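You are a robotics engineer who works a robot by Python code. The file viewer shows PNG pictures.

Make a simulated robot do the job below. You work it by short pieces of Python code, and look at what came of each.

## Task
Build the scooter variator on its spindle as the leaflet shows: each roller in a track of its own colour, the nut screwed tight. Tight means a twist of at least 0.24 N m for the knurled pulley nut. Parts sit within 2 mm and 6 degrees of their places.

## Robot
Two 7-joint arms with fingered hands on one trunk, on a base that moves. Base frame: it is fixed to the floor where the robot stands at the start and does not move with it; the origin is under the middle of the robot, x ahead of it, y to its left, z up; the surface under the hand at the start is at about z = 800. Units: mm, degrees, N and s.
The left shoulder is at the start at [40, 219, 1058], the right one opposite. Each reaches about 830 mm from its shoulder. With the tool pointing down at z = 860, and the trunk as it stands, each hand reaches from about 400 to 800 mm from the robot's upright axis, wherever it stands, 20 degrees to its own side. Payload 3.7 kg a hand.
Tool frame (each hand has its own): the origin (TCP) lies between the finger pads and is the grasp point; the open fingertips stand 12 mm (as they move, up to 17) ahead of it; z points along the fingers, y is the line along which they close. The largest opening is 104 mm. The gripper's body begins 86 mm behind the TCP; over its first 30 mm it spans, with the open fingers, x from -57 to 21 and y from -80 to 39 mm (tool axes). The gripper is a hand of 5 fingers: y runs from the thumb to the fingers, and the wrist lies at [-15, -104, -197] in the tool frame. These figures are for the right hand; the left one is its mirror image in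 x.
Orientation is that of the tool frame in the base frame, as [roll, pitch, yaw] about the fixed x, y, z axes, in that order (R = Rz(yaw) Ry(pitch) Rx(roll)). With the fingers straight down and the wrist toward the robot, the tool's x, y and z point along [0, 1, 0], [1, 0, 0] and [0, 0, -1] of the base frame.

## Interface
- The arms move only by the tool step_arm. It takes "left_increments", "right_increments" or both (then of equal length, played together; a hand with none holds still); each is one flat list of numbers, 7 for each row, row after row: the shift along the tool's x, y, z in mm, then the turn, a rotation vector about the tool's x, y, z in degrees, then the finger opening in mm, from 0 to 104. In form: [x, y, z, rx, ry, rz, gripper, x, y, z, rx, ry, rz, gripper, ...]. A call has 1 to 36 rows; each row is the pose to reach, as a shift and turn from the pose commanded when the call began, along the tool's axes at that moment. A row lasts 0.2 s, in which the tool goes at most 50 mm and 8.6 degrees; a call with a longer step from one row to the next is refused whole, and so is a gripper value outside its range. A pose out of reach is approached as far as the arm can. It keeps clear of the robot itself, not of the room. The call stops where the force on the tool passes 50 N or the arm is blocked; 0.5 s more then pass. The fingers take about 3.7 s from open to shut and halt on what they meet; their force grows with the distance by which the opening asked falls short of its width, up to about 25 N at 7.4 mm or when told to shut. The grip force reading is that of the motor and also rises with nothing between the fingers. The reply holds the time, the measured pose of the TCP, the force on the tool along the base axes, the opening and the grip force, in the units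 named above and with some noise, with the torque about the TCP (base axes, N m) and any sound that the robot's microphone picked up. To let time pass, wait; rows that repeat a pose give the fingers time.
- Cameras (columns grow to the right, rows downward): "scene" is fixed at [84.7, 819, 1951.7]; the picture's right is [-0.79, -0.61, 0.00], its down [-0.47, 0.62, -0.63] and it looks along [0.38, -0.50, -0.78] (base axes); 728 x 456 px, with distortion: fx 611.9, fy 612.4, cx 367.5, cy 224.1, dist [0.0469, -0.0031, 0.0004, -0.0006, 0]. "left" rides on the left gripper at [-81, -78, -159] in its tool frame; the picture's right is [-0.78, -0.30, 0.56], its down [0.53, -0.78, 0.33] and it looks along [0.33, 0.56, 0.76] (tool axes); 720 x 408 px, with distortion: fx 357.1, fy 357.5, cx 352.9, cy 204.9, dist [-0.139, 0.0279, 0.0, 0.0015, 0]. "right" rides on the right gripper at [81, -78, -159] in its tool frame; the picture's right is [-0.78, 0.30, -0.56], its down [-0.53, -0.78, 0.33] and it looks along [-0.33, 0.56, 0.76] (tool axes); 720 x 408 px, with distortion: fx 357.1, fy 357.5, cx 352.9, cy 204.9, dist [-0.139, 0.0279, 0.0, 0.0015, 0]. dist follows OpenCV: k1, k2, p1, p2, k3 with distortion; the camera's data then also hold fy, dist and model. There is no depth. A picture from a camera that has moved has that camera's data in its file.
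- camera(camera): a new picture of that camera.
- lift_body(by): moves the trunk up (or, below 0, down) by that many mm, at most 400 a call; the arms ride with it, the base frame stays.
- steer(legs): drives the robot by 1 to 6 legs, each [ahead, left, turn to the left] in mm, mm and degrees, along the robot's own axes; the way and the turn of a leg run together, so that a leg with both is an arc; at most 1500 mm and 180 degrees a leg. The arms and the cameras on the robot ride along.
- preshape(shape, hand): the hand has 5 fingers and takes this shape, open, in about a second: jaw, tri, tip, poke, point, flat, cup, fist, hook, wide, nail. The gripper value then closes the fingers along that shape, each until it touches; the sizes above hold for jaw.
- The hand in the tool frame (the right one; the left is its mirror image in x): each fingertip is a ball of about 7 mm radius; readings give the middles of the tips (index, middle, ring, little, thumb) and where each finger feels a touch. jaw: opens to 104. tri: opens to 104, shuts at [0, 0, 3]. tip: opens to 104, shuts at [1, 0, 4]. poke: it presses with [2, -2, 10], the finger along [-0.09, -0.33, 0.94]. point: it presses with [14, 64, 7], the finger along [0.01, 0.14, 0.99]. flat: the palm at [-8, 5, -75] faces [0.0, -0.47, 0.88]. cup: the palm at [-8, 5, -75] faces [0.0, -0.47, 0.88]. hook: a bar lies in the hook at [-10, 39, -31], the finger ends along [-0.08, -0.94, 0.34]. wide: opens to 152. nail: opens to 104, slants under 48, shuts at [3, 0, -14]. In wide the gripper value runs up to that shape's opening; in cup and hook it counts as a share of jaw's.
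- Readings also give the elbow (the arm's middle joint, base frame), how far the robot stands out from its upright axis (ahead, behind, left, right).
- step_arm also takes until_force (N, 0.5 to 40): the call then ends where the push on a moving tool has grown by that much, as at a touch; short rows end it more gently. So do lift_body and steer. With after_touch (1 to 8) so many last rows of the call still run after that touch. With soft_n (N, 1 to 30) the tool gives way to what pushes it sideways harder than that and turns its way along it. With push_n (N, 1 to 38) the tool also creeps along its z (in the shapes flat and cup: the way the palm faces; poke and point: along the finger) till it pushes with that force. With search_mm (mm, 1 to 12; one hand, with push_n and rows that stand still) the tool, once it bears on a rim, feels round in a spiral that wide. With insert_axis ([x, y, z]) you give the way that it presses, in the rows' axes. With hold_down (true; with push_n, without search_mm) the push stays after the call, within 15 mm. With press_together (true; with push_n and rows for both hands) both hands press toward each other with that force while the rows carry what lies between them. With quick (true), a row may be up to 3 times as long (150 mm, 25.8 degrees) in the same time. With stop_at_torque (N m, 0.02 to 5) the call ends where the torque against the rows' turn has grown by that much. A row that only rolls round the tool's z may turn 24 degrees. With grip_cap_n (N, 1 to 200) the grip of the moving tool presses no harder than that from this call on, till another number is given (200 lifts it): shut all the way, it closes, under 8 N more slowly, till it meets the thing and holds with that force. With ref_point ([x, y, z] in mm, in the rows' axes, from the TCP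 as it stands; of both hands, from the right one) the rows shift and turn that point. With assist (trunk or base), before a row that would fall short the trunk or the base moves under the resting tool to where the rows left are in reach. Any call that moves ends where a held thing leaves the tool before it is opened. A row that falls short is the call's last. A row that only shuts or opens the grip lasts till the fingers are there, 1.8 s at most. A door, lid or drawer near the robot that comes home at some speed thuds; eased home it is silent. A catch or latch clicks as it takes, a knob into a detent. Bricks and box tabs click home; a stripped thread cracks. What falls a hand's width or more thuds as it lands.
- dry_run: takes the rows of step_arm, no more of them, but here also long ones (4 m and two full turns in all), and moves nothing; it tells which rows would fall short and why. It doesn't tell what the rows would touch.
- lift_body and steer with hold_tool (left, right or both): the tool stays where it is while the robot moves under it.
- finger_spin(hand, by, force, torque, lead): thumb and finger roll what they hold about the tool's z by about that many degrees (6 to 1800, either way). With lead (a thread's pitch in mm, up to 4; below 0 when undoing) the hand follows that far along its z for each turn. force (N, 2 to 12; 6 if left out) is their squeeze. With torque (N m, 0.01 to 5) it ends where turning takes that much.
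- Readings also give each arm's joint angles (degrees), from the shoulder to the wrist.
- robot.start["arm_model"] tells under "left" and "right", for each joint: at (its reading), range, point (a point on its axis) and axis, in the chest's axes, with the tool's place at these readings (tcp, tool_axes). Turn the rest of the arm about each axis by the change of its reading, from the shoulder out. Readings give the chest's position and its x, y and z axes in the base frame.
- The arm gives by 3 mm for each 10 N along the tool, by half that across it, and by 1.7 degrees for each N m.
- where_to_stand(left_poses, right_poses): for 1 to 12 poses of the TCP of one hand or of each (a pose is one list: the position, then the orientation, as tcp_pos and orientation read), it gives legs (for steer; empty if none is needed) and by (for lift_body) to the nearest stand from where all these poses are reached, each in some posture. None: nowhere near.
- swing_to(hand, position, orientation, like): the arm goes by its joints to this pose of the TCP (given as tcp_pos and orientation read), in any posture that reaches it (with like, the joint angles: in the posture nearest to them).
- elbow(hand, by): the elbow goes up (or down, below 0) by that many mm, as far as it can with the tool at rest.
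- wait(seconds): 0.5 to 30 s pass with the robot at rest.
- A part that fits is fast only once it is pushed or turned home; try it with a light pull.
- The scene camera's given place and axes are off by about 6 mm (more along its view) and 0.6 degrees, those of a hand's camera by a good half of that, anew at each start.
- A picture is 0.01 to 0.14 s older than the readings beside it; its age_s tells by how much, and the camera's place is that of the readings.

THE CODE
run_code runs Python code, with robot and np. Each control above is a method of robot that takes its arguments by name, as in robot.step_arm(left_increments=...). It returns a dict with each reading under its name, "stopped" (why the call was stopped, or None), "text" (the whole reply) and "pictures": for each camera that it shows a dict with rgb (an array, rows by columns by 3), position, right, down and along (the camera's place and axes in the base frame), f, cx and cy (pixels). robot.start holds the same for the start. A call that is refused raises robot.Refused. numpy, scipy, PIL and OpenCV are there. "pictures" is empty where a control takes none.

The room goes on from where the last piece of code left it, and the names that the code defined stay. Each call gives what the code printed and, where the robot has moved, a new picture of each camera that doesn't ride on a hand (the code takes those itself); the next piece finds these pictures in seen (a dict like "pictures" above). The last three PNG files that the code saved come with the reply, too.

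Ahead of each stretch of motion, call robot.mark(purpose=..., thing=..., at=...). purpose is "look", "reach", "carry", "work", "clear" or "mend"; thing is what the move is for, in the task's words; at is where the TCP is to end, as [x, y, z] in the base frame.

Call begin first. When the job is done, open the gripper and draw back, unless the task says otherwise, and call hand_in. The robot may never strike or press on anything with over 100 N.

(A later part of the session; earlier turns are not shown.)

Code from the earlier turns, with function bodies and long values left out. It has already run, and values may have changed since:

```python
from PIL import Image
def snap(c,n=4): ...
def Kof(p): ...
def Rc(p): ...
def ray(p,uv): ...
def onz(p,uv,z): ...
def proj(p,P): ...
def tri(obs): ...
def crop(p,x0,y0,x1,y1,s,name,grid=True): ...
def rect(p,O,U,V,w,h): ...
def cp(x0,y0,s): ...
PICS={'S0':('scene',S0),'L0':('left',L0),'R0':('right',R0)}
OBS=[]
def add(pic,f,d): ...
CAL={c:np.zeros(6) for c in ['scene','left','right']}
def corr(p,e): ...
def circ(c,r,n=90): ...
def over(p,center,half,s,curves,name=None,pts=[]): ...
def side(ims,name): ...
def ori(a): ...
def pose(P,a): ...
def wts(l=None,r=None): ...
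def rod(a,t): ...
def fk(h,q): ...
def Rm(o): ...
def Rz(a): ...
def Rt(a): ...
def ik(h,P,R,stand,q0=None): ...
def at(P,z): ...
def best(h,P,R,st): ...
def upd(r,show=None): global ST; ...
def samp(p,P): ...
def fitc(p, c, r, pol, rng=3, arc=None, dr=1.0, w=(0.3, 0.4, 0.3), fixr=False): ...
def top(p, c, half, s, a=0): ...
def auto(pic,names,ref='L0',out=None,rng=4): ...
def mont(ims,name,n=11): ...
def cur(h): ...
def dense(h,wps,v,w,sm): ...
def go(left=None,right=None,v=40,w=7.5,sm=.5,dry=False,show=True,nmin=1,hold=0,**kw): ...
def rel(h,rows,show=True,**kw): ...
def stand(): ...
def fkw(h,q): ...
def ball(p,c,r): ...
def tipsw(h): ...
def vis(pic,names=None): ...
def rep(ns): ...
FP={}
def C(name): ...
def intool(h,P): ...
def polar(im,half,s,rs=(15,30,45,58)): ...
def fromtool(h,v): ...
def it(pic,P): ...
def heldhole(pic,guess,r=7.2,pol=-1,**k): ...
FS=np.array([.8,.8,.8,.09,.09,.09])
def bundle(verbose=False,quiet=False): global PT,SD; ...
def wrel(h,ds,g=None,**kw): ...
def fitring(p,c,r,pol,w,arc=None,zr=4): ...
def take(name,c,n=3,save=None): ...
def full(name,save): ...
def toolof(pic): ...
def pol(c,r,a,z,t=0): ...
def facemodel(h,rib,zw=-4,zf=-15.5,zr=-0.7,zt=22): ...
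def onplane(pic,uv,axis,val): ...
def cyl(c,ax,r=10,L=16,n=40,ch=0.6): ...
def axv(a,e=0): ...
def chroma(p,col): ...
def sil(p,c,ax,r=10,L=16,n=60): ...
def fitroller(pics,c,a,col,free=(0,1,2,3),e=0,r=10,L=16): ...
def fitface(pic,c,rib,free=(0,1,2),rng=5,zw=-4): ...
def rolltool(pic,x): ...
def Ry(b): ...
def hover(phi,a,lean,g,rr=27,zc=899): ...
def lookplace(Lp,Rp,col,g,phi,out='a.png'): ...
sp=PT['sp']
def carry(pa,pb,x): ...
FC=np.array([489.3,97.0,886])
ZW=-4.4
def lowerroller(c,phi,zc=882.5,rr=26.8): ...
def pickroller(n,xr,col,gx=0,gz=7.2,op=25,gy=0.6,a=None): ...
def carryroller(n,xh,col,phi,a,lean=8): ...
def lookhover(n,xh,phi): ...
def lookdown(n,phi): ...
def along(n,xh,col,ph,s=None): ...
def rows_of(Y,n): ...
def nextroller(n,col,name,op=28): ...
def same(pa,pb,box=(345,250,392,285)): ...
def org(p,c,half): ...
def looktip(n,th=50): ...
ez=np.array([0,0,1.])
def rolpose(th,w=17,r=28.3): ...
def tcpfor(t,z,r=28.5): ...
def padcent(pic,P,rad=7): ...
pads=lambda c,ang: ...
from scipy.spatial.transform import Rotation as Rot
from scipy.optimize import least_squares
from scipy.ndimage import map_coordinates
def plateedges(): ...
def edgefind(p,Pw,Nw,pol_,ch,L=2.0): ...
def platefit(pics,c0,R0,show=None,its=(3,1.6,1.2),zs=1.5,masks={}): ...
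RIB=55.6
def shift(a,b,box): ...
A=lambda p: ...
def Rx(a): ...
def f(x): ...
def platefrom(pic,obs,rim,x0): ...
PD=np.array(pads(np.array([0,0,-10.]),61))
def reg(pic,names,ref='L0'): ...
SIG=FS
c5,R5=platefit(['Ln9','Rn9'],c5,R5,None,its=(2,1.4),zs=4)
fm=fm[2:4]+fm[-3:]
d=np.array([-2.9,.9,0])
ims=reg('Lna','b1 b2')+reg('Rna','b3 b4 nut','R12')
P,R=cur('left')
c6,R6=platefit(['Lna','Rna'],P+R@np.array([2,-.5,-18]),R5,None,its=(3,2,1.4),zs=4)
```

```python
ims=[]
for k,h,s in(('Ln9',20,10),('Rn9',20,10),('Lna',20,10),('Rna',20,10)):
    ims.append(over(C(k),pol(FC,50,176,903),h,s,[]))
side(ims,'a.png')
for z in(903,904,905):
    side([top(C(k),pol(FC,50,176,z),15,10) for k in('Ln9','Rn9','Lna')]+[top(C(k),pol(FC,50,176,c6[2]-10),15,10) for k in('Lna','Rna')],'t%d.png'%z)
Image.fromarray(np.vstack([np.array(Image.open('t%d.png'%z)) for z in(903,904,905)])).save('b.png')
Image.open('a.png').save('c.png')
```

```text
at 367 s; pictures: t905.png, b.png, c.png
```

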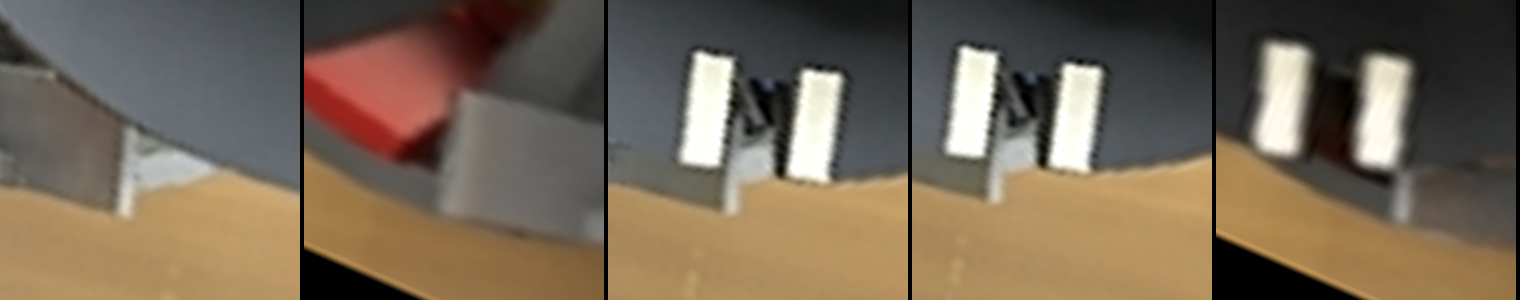

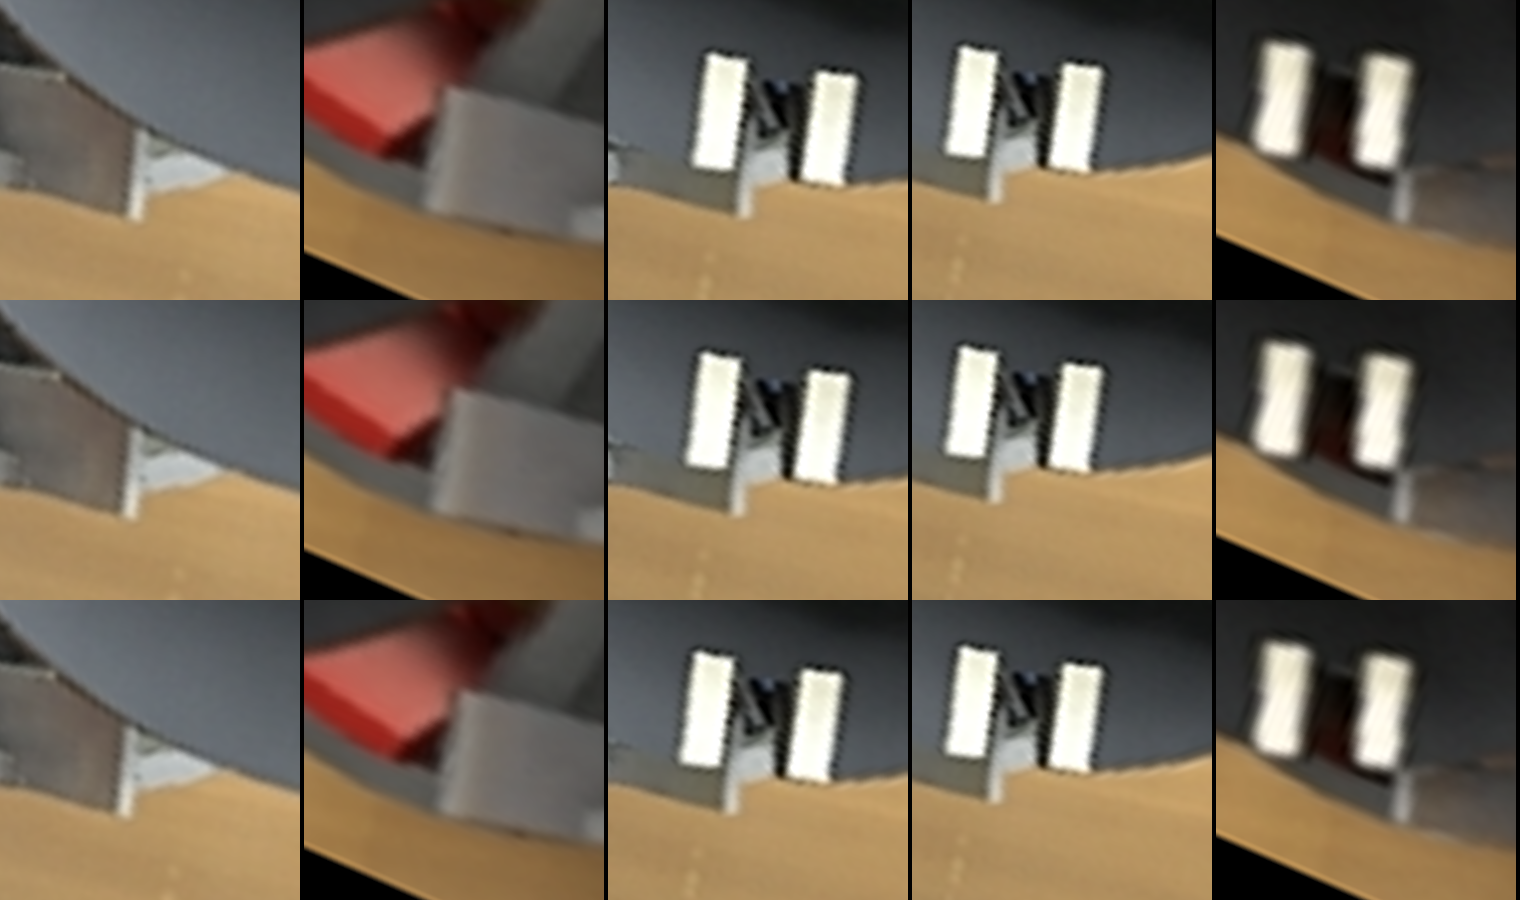

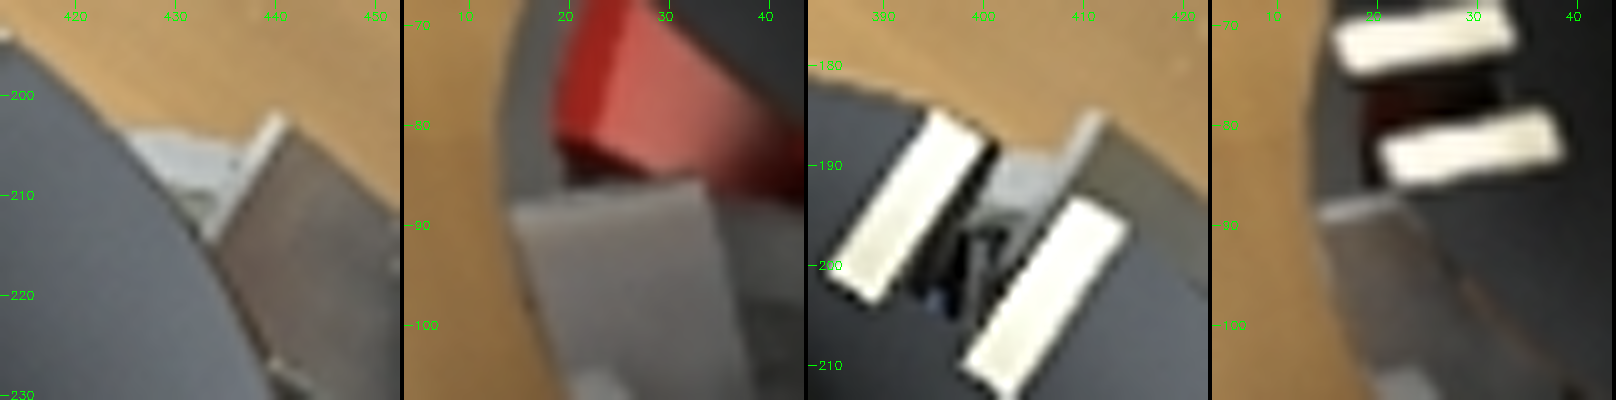

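```python
r=rel('left',[[0,0,z,0,0,a,0] for z,a in[(1,-1.5),(2,-2.8),(4,-2.8),(7,-2.8),(10,-2.8),(13,-2.8),(15,-2.8),(16.5,-2.8),(18,-2.8),(19.5,-2.8)]],until_force=5)
take('Lnb','left',1);take('Rnb','right',1)
ims=reg('Lnb','b1 b2')+reg('Rnb','b3 b4 nut','R12')
P,R=cur('left')
c7,R7=platefit(['Lnb','Rnb'],P+R@np.array([2,-.5,-18.5]),Rz(2.8)@R6,None,its=(3,2,1.4),zs=4)
side([over(C(k),at(FC,895),105,4,[]) for k in('Lnb','Rnb')],'a.png')
```

```text
left t 371.1 stop stopped in row 9 (left hand): the force on the tool changed by as much as was asked; the commanded pose now lies on the row's line, as far along as the tool got pos [486.6, 97.0, 889.2] ori [-179.7, 0.0, -31.9] F [-0.4, 0.6, -2.2] T [0.03, -0.01, -0.02] w 22.9 gf 15.1
   tips [[-2.2, 18.1, -13.9], [9.6, -1.9, -59.1], [25.2, -3.1, -65.9], [36.8, -6.2, -70.2], [-1.8, -21.2, -12.9]] q [99.3, 32.4, -96.8, 102.5, 123.8, -60.0, -48.6]
   extra {'left_touch': [[1.3, 13.6, -8.5], None, None, None, [0.7, -15.9, -8.8]], "left joints allow a turn about the tool's z of": [140.0, -220.0], 'stopped in row 9 (left hand)': "the force on the tool changed by as much as was asked; the commanded pose now lies on the row's line, as far along as the tool got"}
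Lnb reg [-0.395 -0.567 -0.339  0.009 -0.022 -0.014] [0.1 0.1 0.  0.1]
Rnb reg [-0.201  0.276 -0.023 -0.065 -0.01   0.019] [0.1 0.  0.  0.  0.1 0.1]
['Lnb', 'Rnb'] plate [490.1  97.7 907.7] tilt(n xy deg) [0.4 0.2] slot 56.9 n [np.int64(102), np.int64(84)] med 0.38 tool [  2.6  -2.6 -18.5]
at 372 s; pictures: scene, a.png
```

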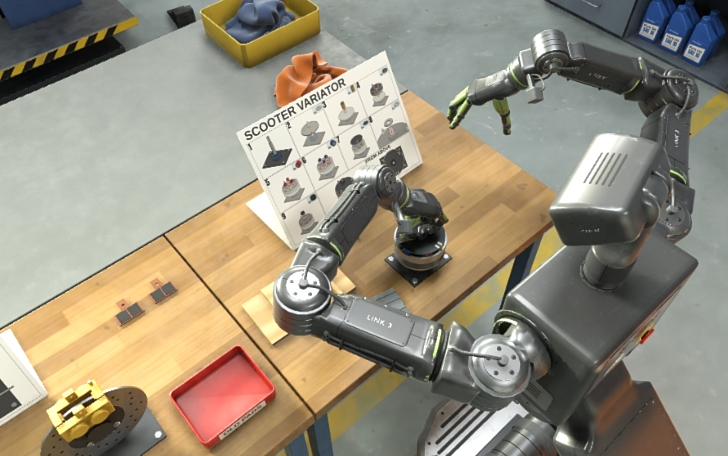

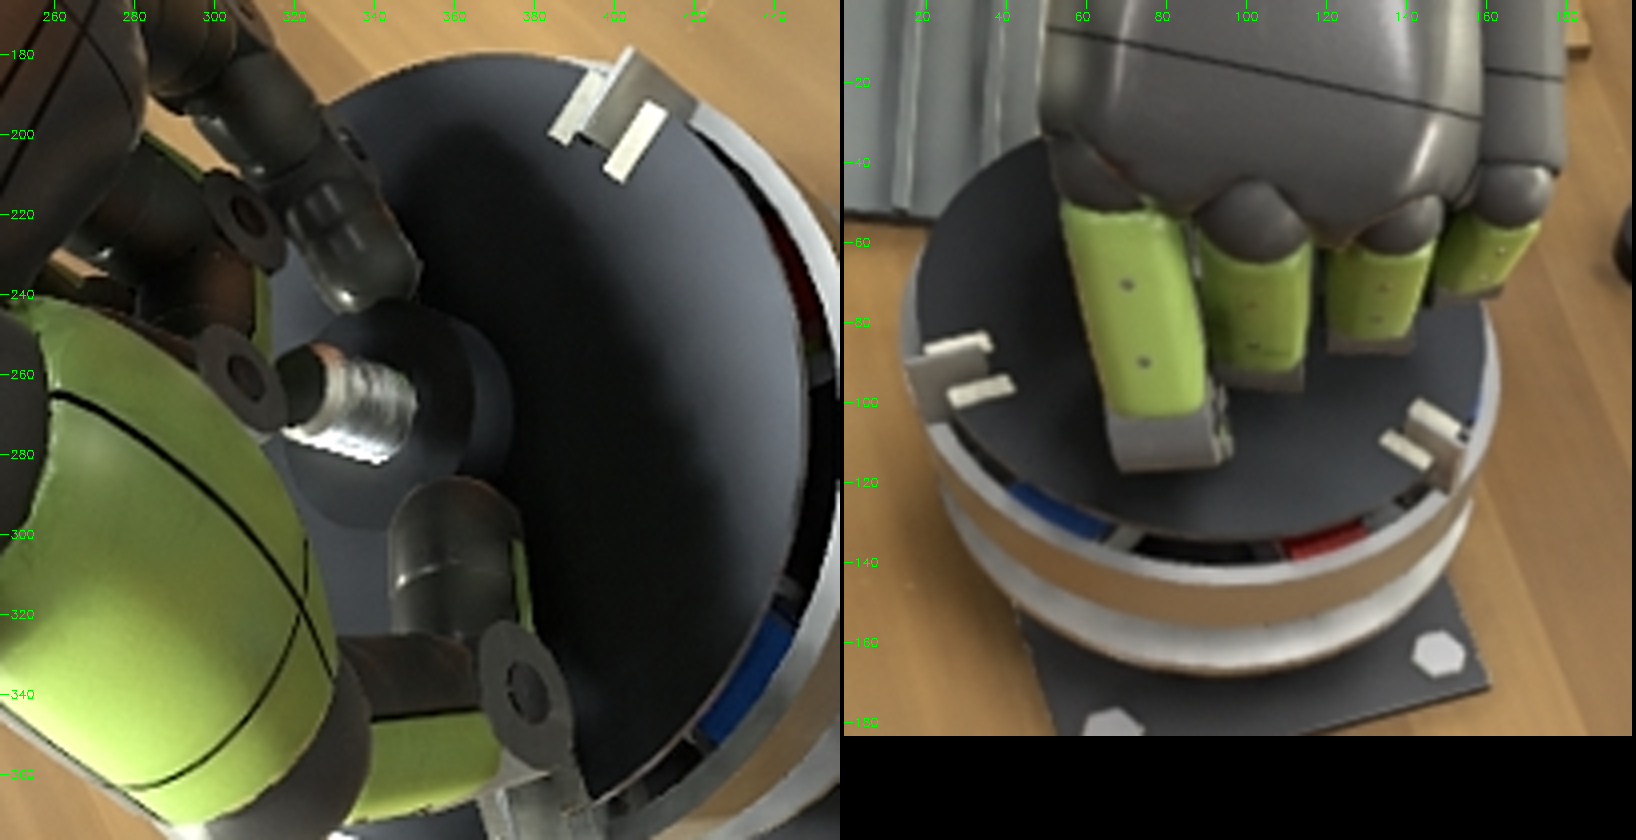

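```python
robot.mark(purpose='clear',thing='ramp plate',at=[490,100,945])
r=rel('left',[[0,0,1.5,0,0,0,0],[0,0,1.5,0,0,0,38],[0,0,1.5,0,0,0,38],[0,0,-2,0,0,0,38],[0,0,-12,0,0,0,38],[0,0,-28,0,0,0,38],[0,0,-42,0,0,0,38],[0,0,-48,0,0,0,38]])
take('Lnc','left',2);take('Rnc','right',2)
ims=reg('Lnc','b1 b2')+reg('Rnc','b3 b4 nut','R12')
c8,R8=platefit(['Lnc','Rnc'],c7-[0,0,2],R7,None,its=(3,2,1.4),zs=4)
side([over(C(k),at(FC,895),105,4,[]) for k in('Lnc','Rnc')],'a.png')
```

```text
left t 374.2 stop None pos [488.2, 97.7, 937.2] ori [-179.6, -0.1, -32.0] F [-0.1, 0.2, -0.1] T [-0.01, 0.0, 0.01] w 37.3 gf 0.1
   tips [[-2.7, 26.1, -13.9], [8.7, -2.8, -47.0], [24.9, -6.9, -56.2], [36.7, -8.9, -61.3], [-1.9, -27.0, -14.9]] q [102.8, 32.2, -92.5, 101.0, 127.0, -65.2, -46.6]
   extra {"left joints allow a turn about the tool's z of": [140.0, -220.0]}
Lnc reg [ 0.361  0.179 -0.318 -0.007  0.033  0.018] [0.1 0.  0.1 0.1]
Rnc reg [-0.147  0.321  0.046 -0.063 -0.005  0.012] [0.  0.  0.  0.1 0.1 0.1]
['Lnc', 'Rnc'] plate [488.7  97.7 907.6] tilt(n xy deg) [-1.3 -1.2] slot 56.4 n [np.int64(152), np.int64(76)] med 0.41 tool [ 0.4 -0.  29.6]
at 375 s; pictures: scene, a.png
```

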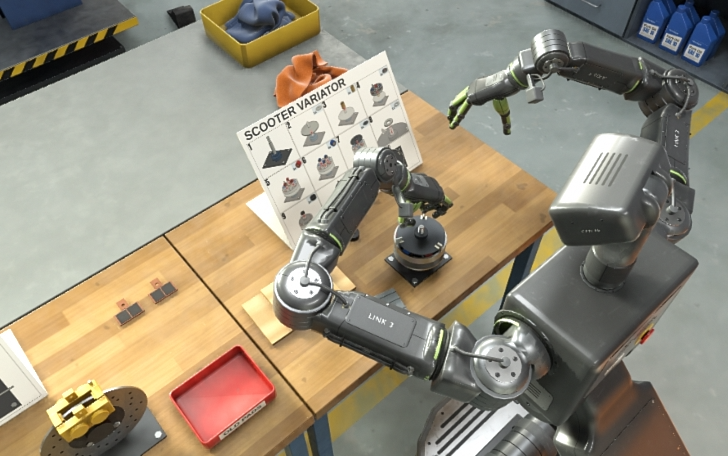

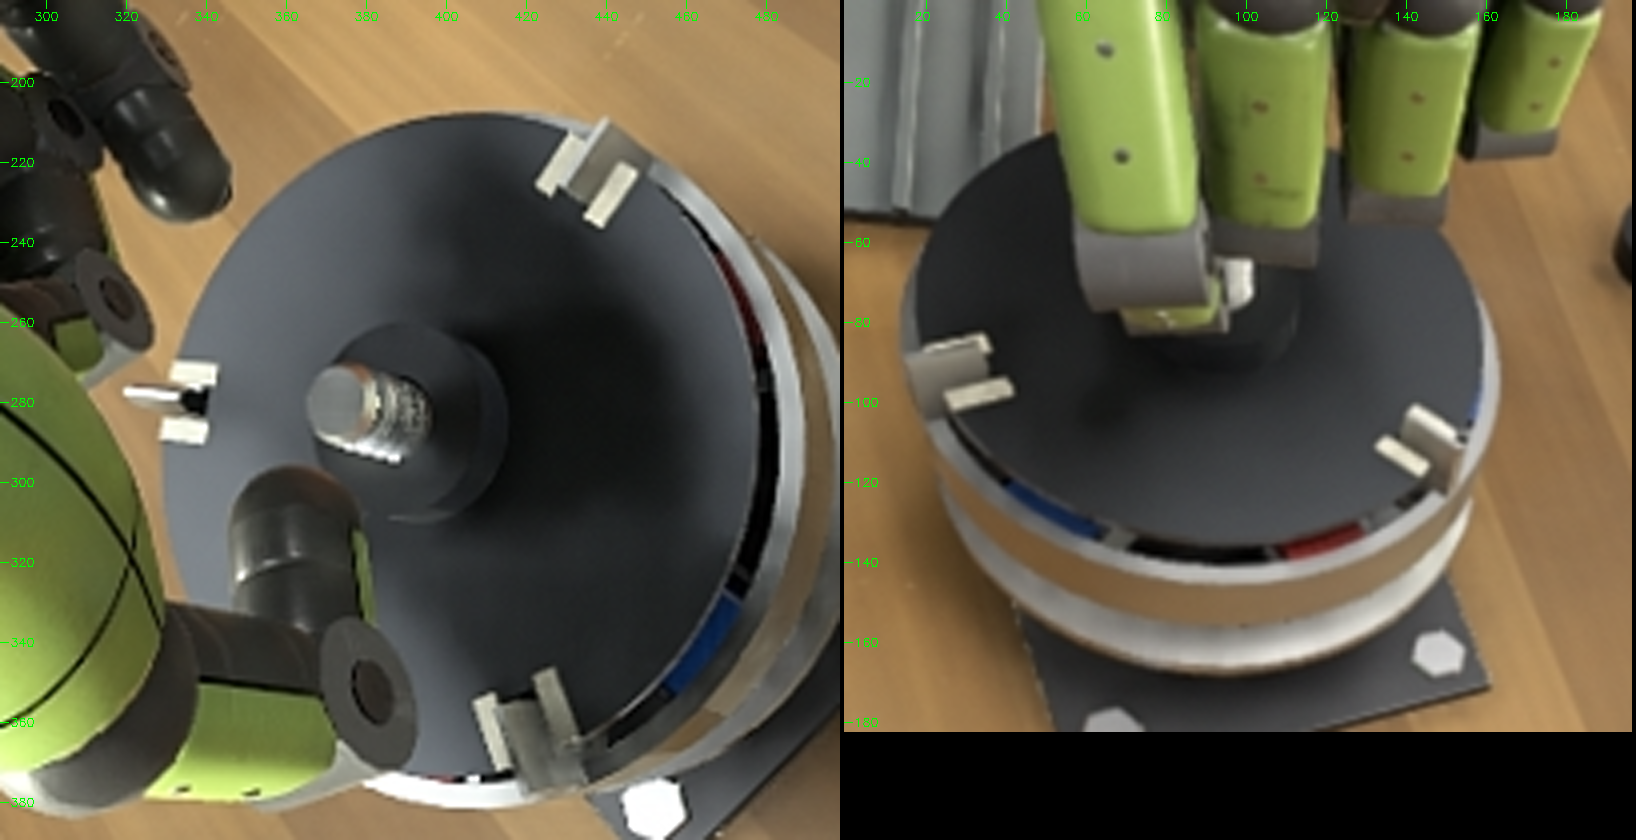

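```python
reg('Rp1','b3 b4 nut','R12');reg('Lm5','b3 b4')
ims=[]
for k in('Rp1','Lm5'):
    for z in(892,894.5):
        cc=np.array([489.6,97.6,z]);ims.append(over(C(k),at(cc,905),40,5,[circ(cc,10),circ(cc,7.3),circ(at(cc,886),15.7),circ(at(sp,923.3),5.2)]))
side(ims,'a.png')
side([over(C('Lnc'),at(FC,905),45,9,[circ(c8,15),circ(c8-[0,0,10.4],15),circ(at(sp,923.3),5.2)]),crop(C('Lnc'),455,270,510,360,9,None)],'b.png')
side([crop(C('Lp1'),440,250,490,330,9,None),crop(C('Lp1'),415,200,455,240,14,None),crop(C('Rp5'),260,35,325,110,9,None)],'c.png')
```

```text
Rp1 reg [ 0.566 -0.041  0.946 -0.009  0.079 -0.01 ] [0.  0.  0.1 0.  0.1 0.1]
Lm5 reg [-0.438 -0.532  0.5    0.035 -0.026  0.005] [0.1 0.  0.1 0.1]
at 375 s; pictures: a.png, b.png, c.png
```

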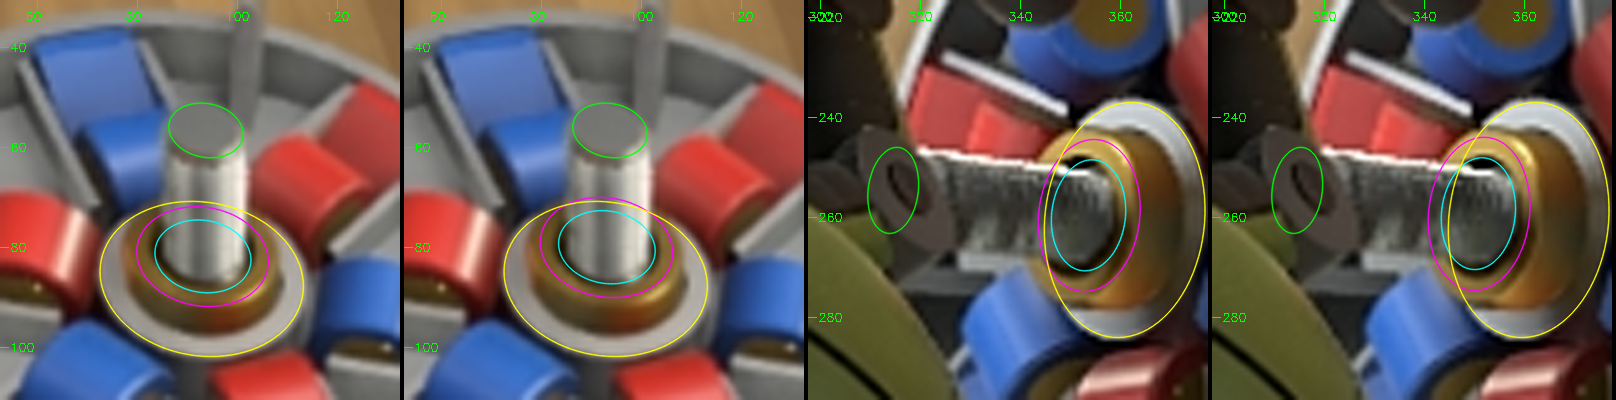

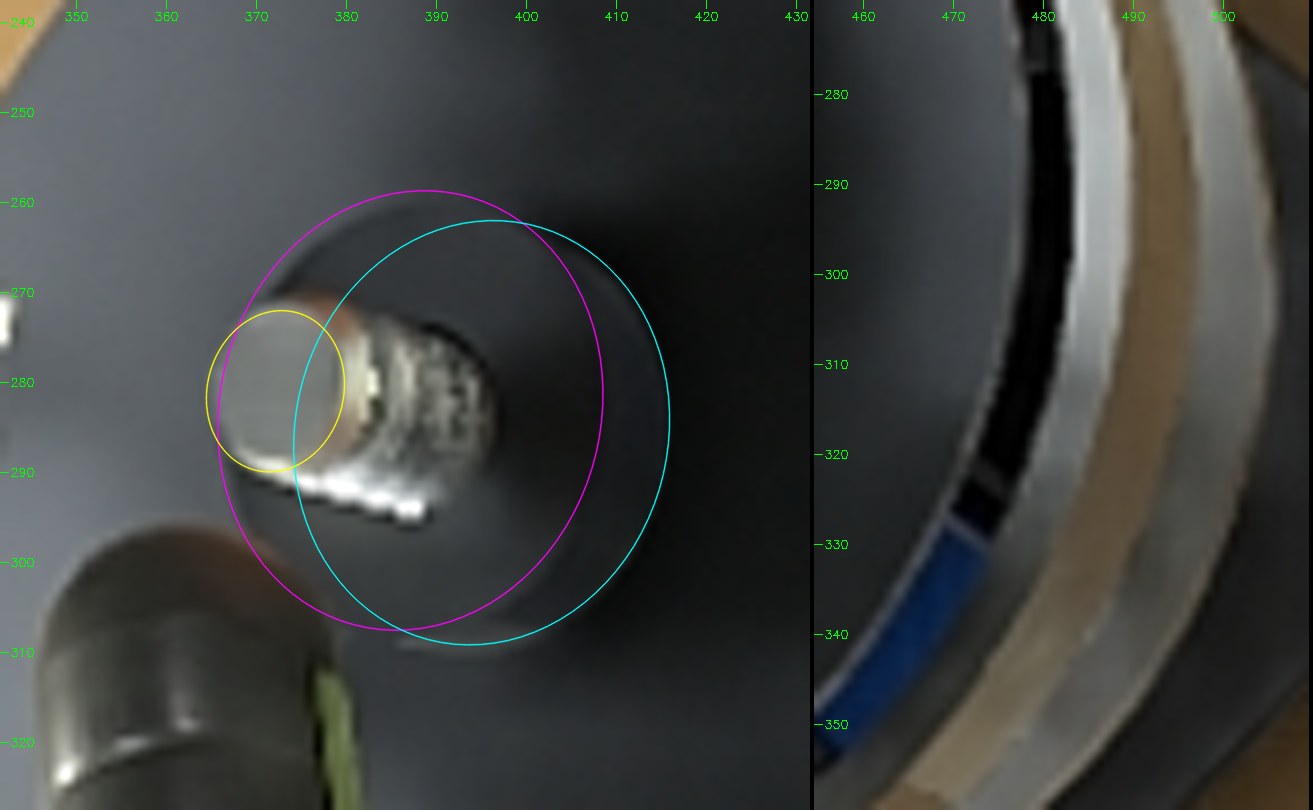

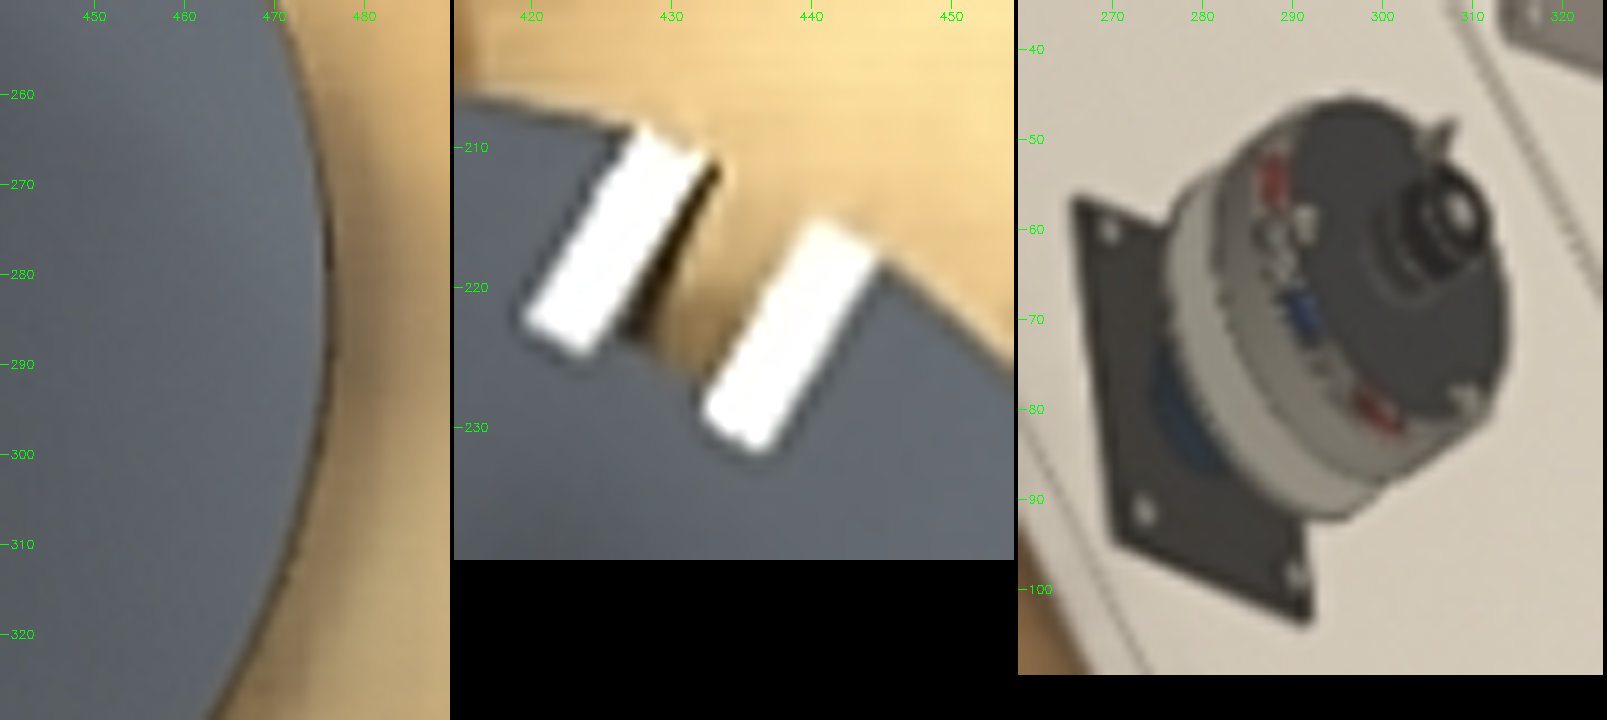

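```python
Wc=PT['washer'];Pw=Wc+2.3*Rt(-103)[:,0]
robot.mark(purpose='reach',thing='washer',at=list(at(Pw,808).round(1)))
go(left=[(np.array([570,190,925.]),-112,38),(at(Pw,860),-103,38),(at(Pw,826),-103,38)],v=38)
take('Lw1','left',2,'b.png')
P,R=cur('left');p=C('Lw1')
c,rr,s=fitc(p,Wc,14,1,rng=4,w=(0,0,1));print(c.round(1),rr,s,it('Lw1',c).round(1))
over(p,c,80,6,[circ(c,14)]+[ball(p,t,6) for t in tipsw('left')[[0,4]]],'a.png');
```

```text
left t 378.1 stop None pos [642.7, 266.9, 825.5] ori [179.7, 0.0, -13.2] F [-0.3, -0.2, -0.4] T [0.0, -0.05, -0.01] w 37.3 gf 0.0
   tips [[-2.7, 26.1, -13.9], [8.7, -2.8, -47.0], [24.9, -6.9, -56.2], [36.7, -8.9, -61.3], [-1.9, -27.0, -14.9]] q [90.2, 49.3, -97.3, 80.1, 126.4, -66.8, -70.1]
   extra {"left joints allow a turn about the tool's z of": [110.0, -230.0]}
[641.3 264.8 822.6] 13.83833402768168 0.21710269903246515 [-0.9  2.3  2.9]
a.png crop 284 188 6
at 378 s; pictures: scene, b.png, a.png
```

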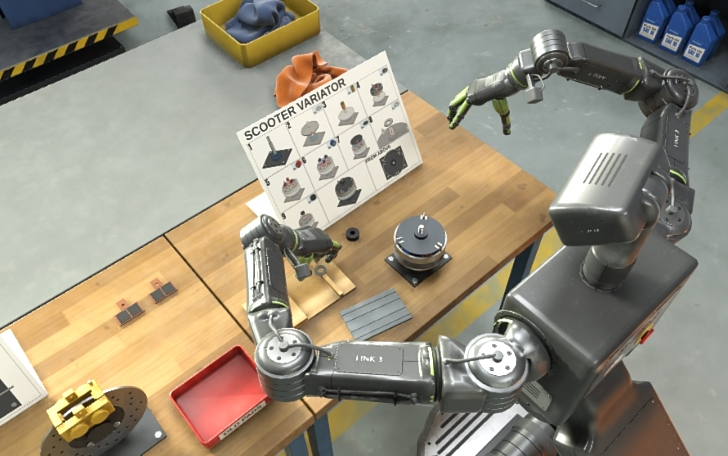

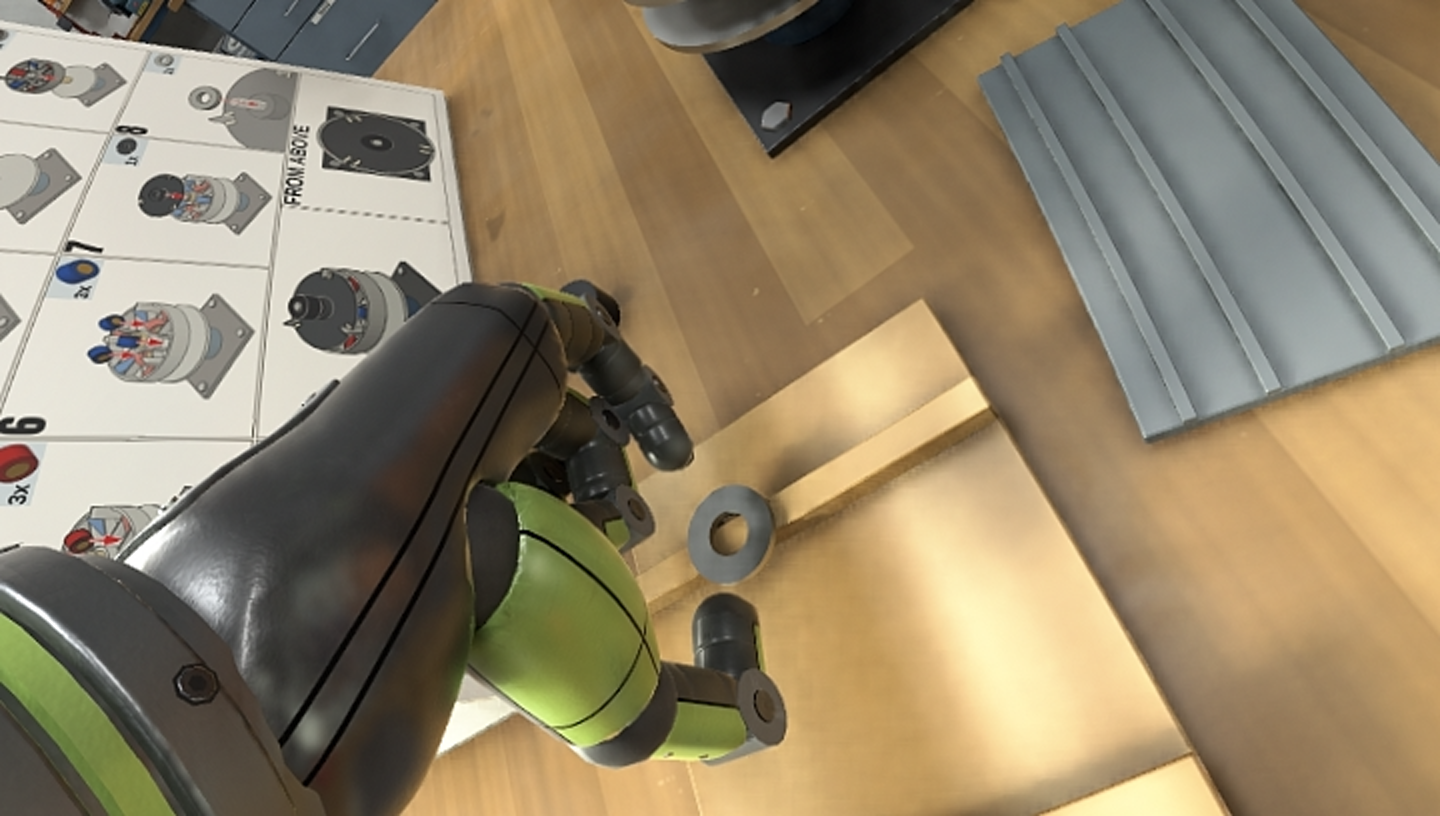

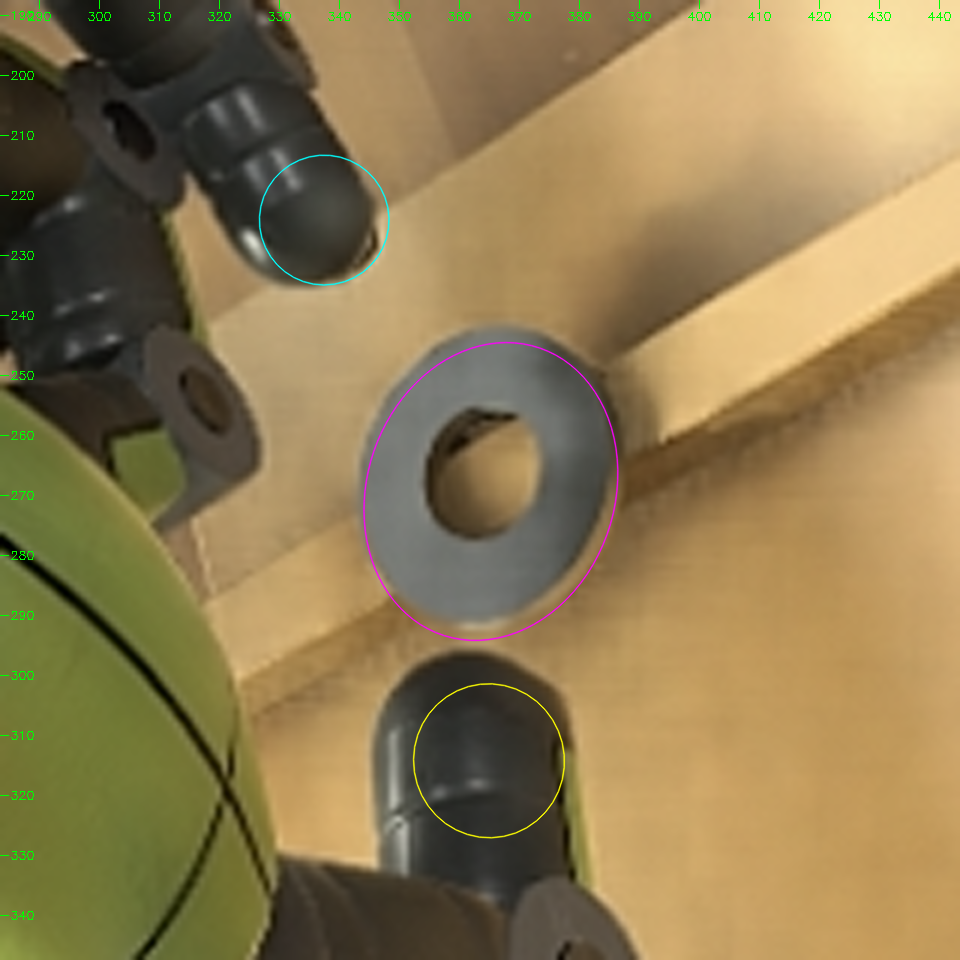

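```python
p=C('Lw1')
c,rr,s=fitc(p,Wc,14,-1,rng=6,w=(1,0,-1));print(c.round(1),rr,s,it('Lw1',c).round(1))
ch,rr,s=fitc(p,c,6.5,1,rng=2,w=(1,0,-1));print(ch.round(1),rr,s,it('Lw1',ch).round(1))
side([over(p,PT[n],14,10,[],pts=[PT[n]]) for n in('bNR','tFL','tFR','b1','washer')],'a.png')
side([over(C('Lp6'),PT[n],14,10,[],pts=[PT[n]]) for n in('bNR','tFL','tFR','b1','washer')],'b.png')
print(proj(p,PT['bNR']),proj(p,PT['tFL']))
```

```text
[640.8 263.1 822.6] 14.044026829852355 0.6089543579139036 [-1.   4.1  3. ]
[640.7 263.4 822.6] 6.220673435247652 0.4388421390910762 [-1.1  3.9  3. ]
[[464.20294213 152.01763145]] [[571.74388845 218.80254287]]
at 378 s; pictures: a.png, b.png
```

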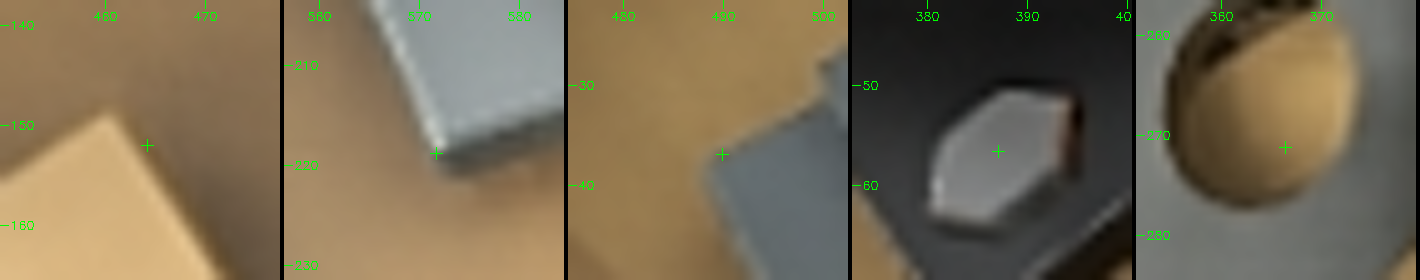

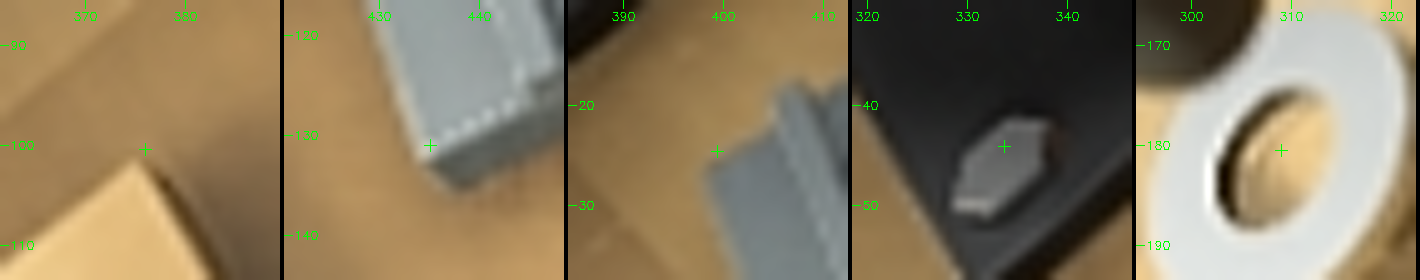

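```python
r=rel('left',[[x,y,z,0,0,0,38] for x,y,z in[(.4,1.3,3),(.9,2.8,8),(1,3.3,13),(1,3.3,16.5),(1,3.3,17.5)]],show=False)
take('Lw2','left',1);p=C('Lw2')
c2,rr,s=fitc(p,c,14,-1,rng=4,w=(1,0,-1));print(c2.round(1),rr,s,it('Lw2',c2).round(1),cur('left')[0])
im2=over(p,c2,70,5,[circ(c2,14)])
Image.fromarray(im2).save('a.png')
```

```text
[640.2 263.4 822.6] 13.958481687742404 0.5496769427860593 [ -2.6  -0.4 -14.9] [642.7 262.4 807.7]
at 382 s; pictures: scene, a.png
```

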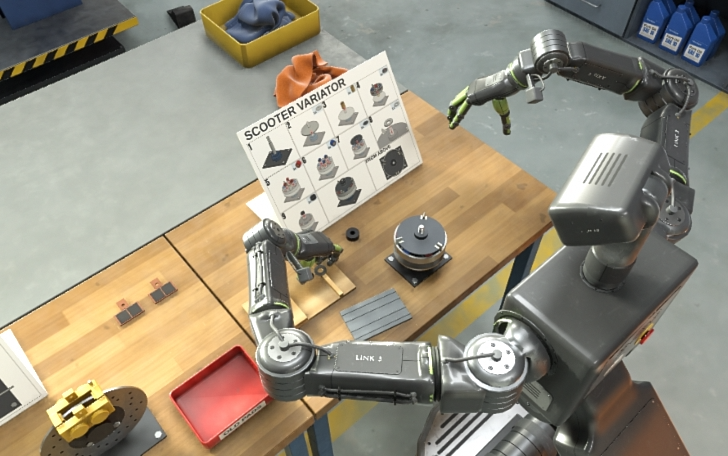

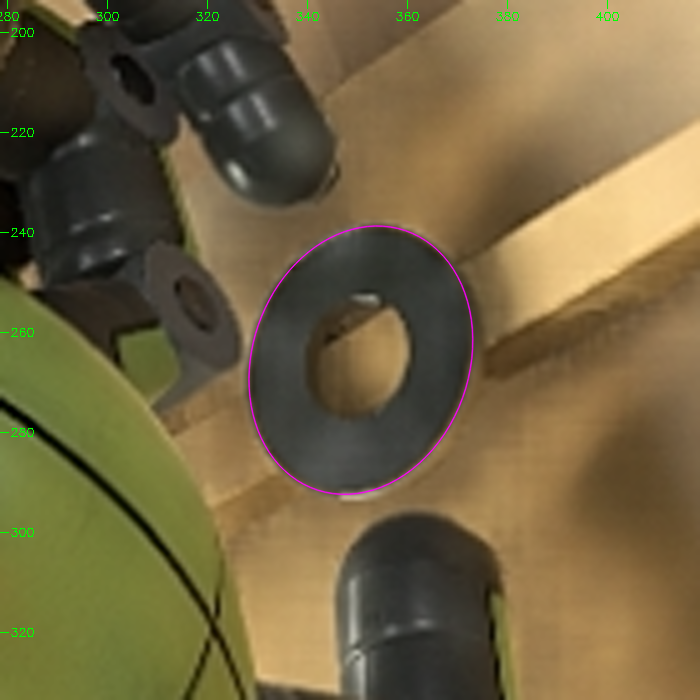

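```python
r=rel('left',[[0,0,0,0,0,0,0]]*3,grip_cap_n=4)
take('Lw3','left',1);p=C('Lw3')
c3,rr,s=fitc(p,c2,14,-1,rng=4,w=(1,0,-1));print(c3.round(1),rr,s,it('Lw3',c3).round(1))
side([im2,over(p,c2,70,5,[circ(c3,14)])],'a.png')
```

```text
left t 385.7 stop None pos [643.1, 263.5, 809.5] ori [179.7, 0.0, -13.2] F [0.6, 0.8, 2.2] T [0.02, -0.04, -0.02] w 23.2 gf 3.8
   tips [[-3.1, 16.9, -14.1], [8.8, -3.3, -54.0], [25.5, -7.0, -61.1], [36.6, -7.2, -66.8], [-2.0, -20.0, -14.8]] q [88.1, 48.4, -97.1, 79.2, 125.8, -65.5, -71.0]
   extra {'left_mean force': [0.09, 0.02, 0.72], 'left_touch': [[-2.0, 11.4, -13.3], None, None, None, [-3.2, -14.5, -9.3]], 'right_mean force': [0.2, 0.1, 0.14], "left joints allow a turn about the tool's z of": [120.0, -210.0]}
[642.2 265.  822.6] 14.421088094522377 0.3657205372267263 [ -1.2  -1.2 -13.1]
at 386 s; pictures: scene, a.png
```

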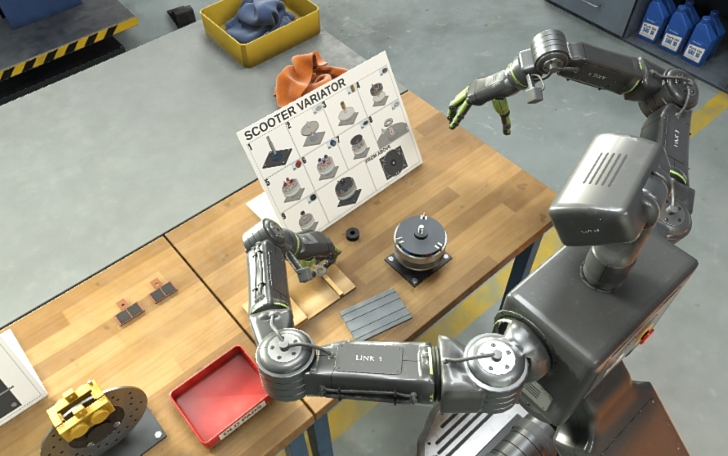

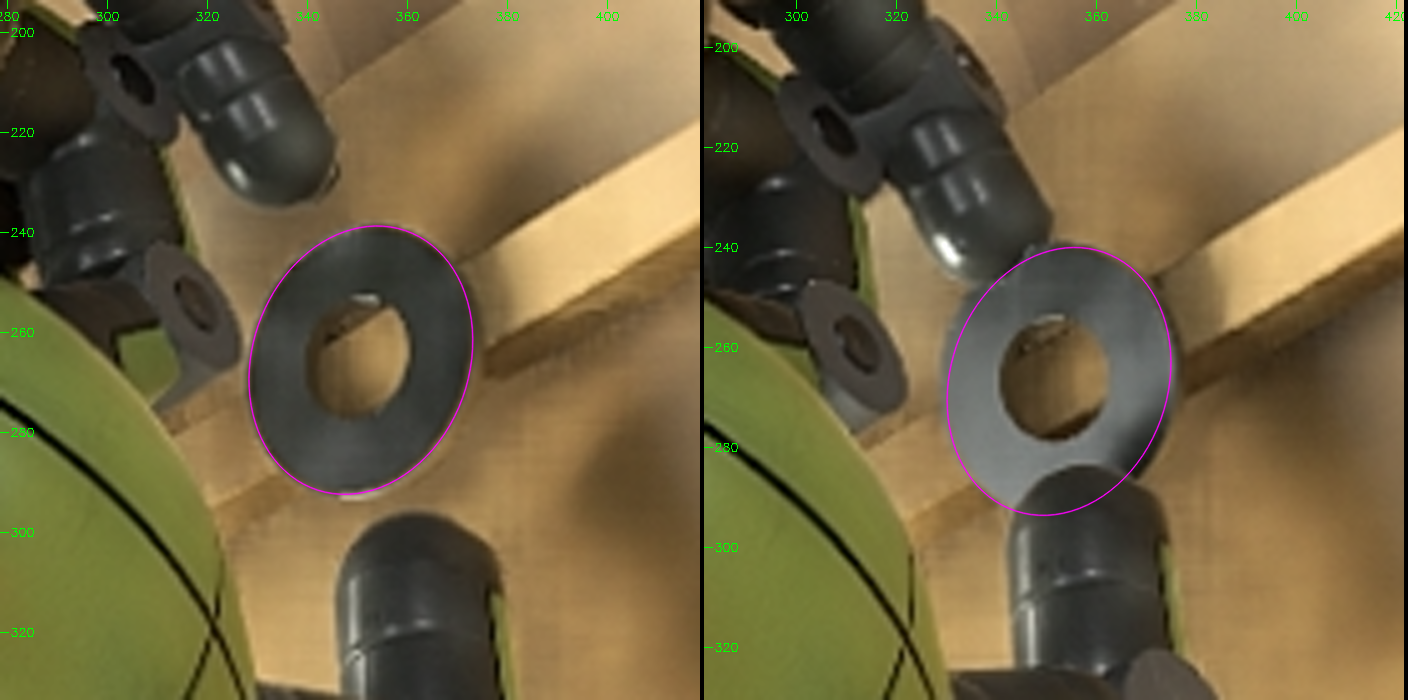

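```python
robot.mark(purpose='carry',thing='washer',at=[492,97,900])
r=rel('left',[[0,0,-z,0,0,0,0] for z in(2,6,12,18)])
take('Lw4','left',2);p=C('Lw4')
def ringfit(pics,c0,n0,rings,its=(2.5,1.5,1),zs=1.5,ts=15,minst=12,show=None,hf=45,sc=8):
    # rings: list of (radius, dz); any polarity, colour gradient magnitude
    n0=np.array(n0,float)/np.linalg.norm(n0);R0=Rot.align_vectors([n0],[[0,0,1.]])[0].as_matrix();x=np.zeros(5)
    M=np.array([r*axv(a)+[0,0,dz] for r,dz in rings for a in range(0,360,6)]);N=np.array([axv(a) for r,dz in rings for a in range(0,360,6)])
    W=lambda x,M,t=1:t*(c0+x[:3])+Rot.from_rotvec(np.radians([x[3],x[4],0])).apply(M@R0.T)
    for L in its:
        D=[];ss=np.arange(-L,L+.01,.1)
        for k in pics:
            p=C(k);rgb=np.sqrt(p['rgb'].astype(np.float32)+4)*12;Pw,Nw=W(x,M),W(x,N,0)
            q=proj(p,(Pw[:,None]+ss[None,:,None]*Nw[:,None]).reshape(-1,3));v=np.stack([map_coordinates(rgb[:,:,j],[q[:,1],q[:,0]],order=1,mode='nearest') for j in range(3)],1).reshape(len(M),len(ss),3)
            g=np.linalg.norm(v[:,6:]-v[:,:-6],axis=2);i=g.argmax(1);st=g.max(1);U=proj(p,Pw+ss[3:-3][i][:,None]*Nw)
            T=np.cross(Nw,W(x,np.array([[0,0,1.]]),0));tq=proj(p,Pw+.3*T)-proj(p,Pw);nq=np.c_[-tq[:,1],tq[:,0]];nq/=np.linalg.norm(nq,axis=1)[:,None]
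            D.append((p,(st>minst)&(i>0)&(i<g.shape[1]-1),U,nq))
        f=lambda x:np.r_[np.concatenate([((proj(p,W(x,M[ok]))-U[ok])*nq[ok]).sum(1)/.35 for p,ok,U,nq in D]),[x[2]/zs]*9,x[3:]/ts]
        s=least_squares(f,x,loss='cauchy');x=s.x
    c=c0+x[:3];n=W(x,np.array([[0,0,1.]]),0)[0];Rr=toolof(pics[0])[1]
    print(pics,'ring',c.round(1),'n deg',np.degrees(np.arcsin(n[:2])).round(1),'tool',it(pics[0],c).round(1),'n tool',np.degrees(np.arcsin((n@Rr)[:2])).round(1),[d[1].sum() for d in D],(np.median(np.abs(s.fun))*.35).round(2))
    if show: side(sum([[over(p,c,hf,sc,cv) for cv in ([[W(x,circ(np.array([0,0,dz]),r)) for r,dz in rings]]+([[]] if len(pics)==1 else []))] for p,_,_,_ in D],[]),show)
    return c,n
P,R=cur('left')
cw,nw=ringfit(['Lw4'],P+R@np.array([-1.8,-1.5,-13]),R@np.array([0,-.16,-1]),[(14,0),(6.4,0)],show='a.png')
```

```text
left t 387.1 stop None pos [641.7, 262.2, 825.1] ori [179.7, 0.0, -13.2] F [0.0, 0.2, 0.3] T [-0.01, 0.01, -0.01] w 19.9 gf 4.4
   tips [[-2.0, 16.4, -13.2], [9.4, -3.3, -55.5], [25.0, -4.5, -62.0], [37.2, -7.0, -67.7], [-3.1, -20.1, -15.4]] q [89.5, 48.8, -96.3, 80.1, 125.7, -67.0, -69.4]
   extra {'left_touch': [[-2.3, 12.3, -12.5], None, None, None, [-3.6, -14.9, -7.4]], "left joints allow a turn about the tool's z of": [120.0, -230.0]}
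['Lw4'] ring [640.8 265.3 838.4] n deg [4.  7.2] tool [ -1.6  -2.7 -13.3] n tool [ 2.3 -7.7] [np.int64(86)] 0.16
at 388 s; pictures: scene, a.png
```

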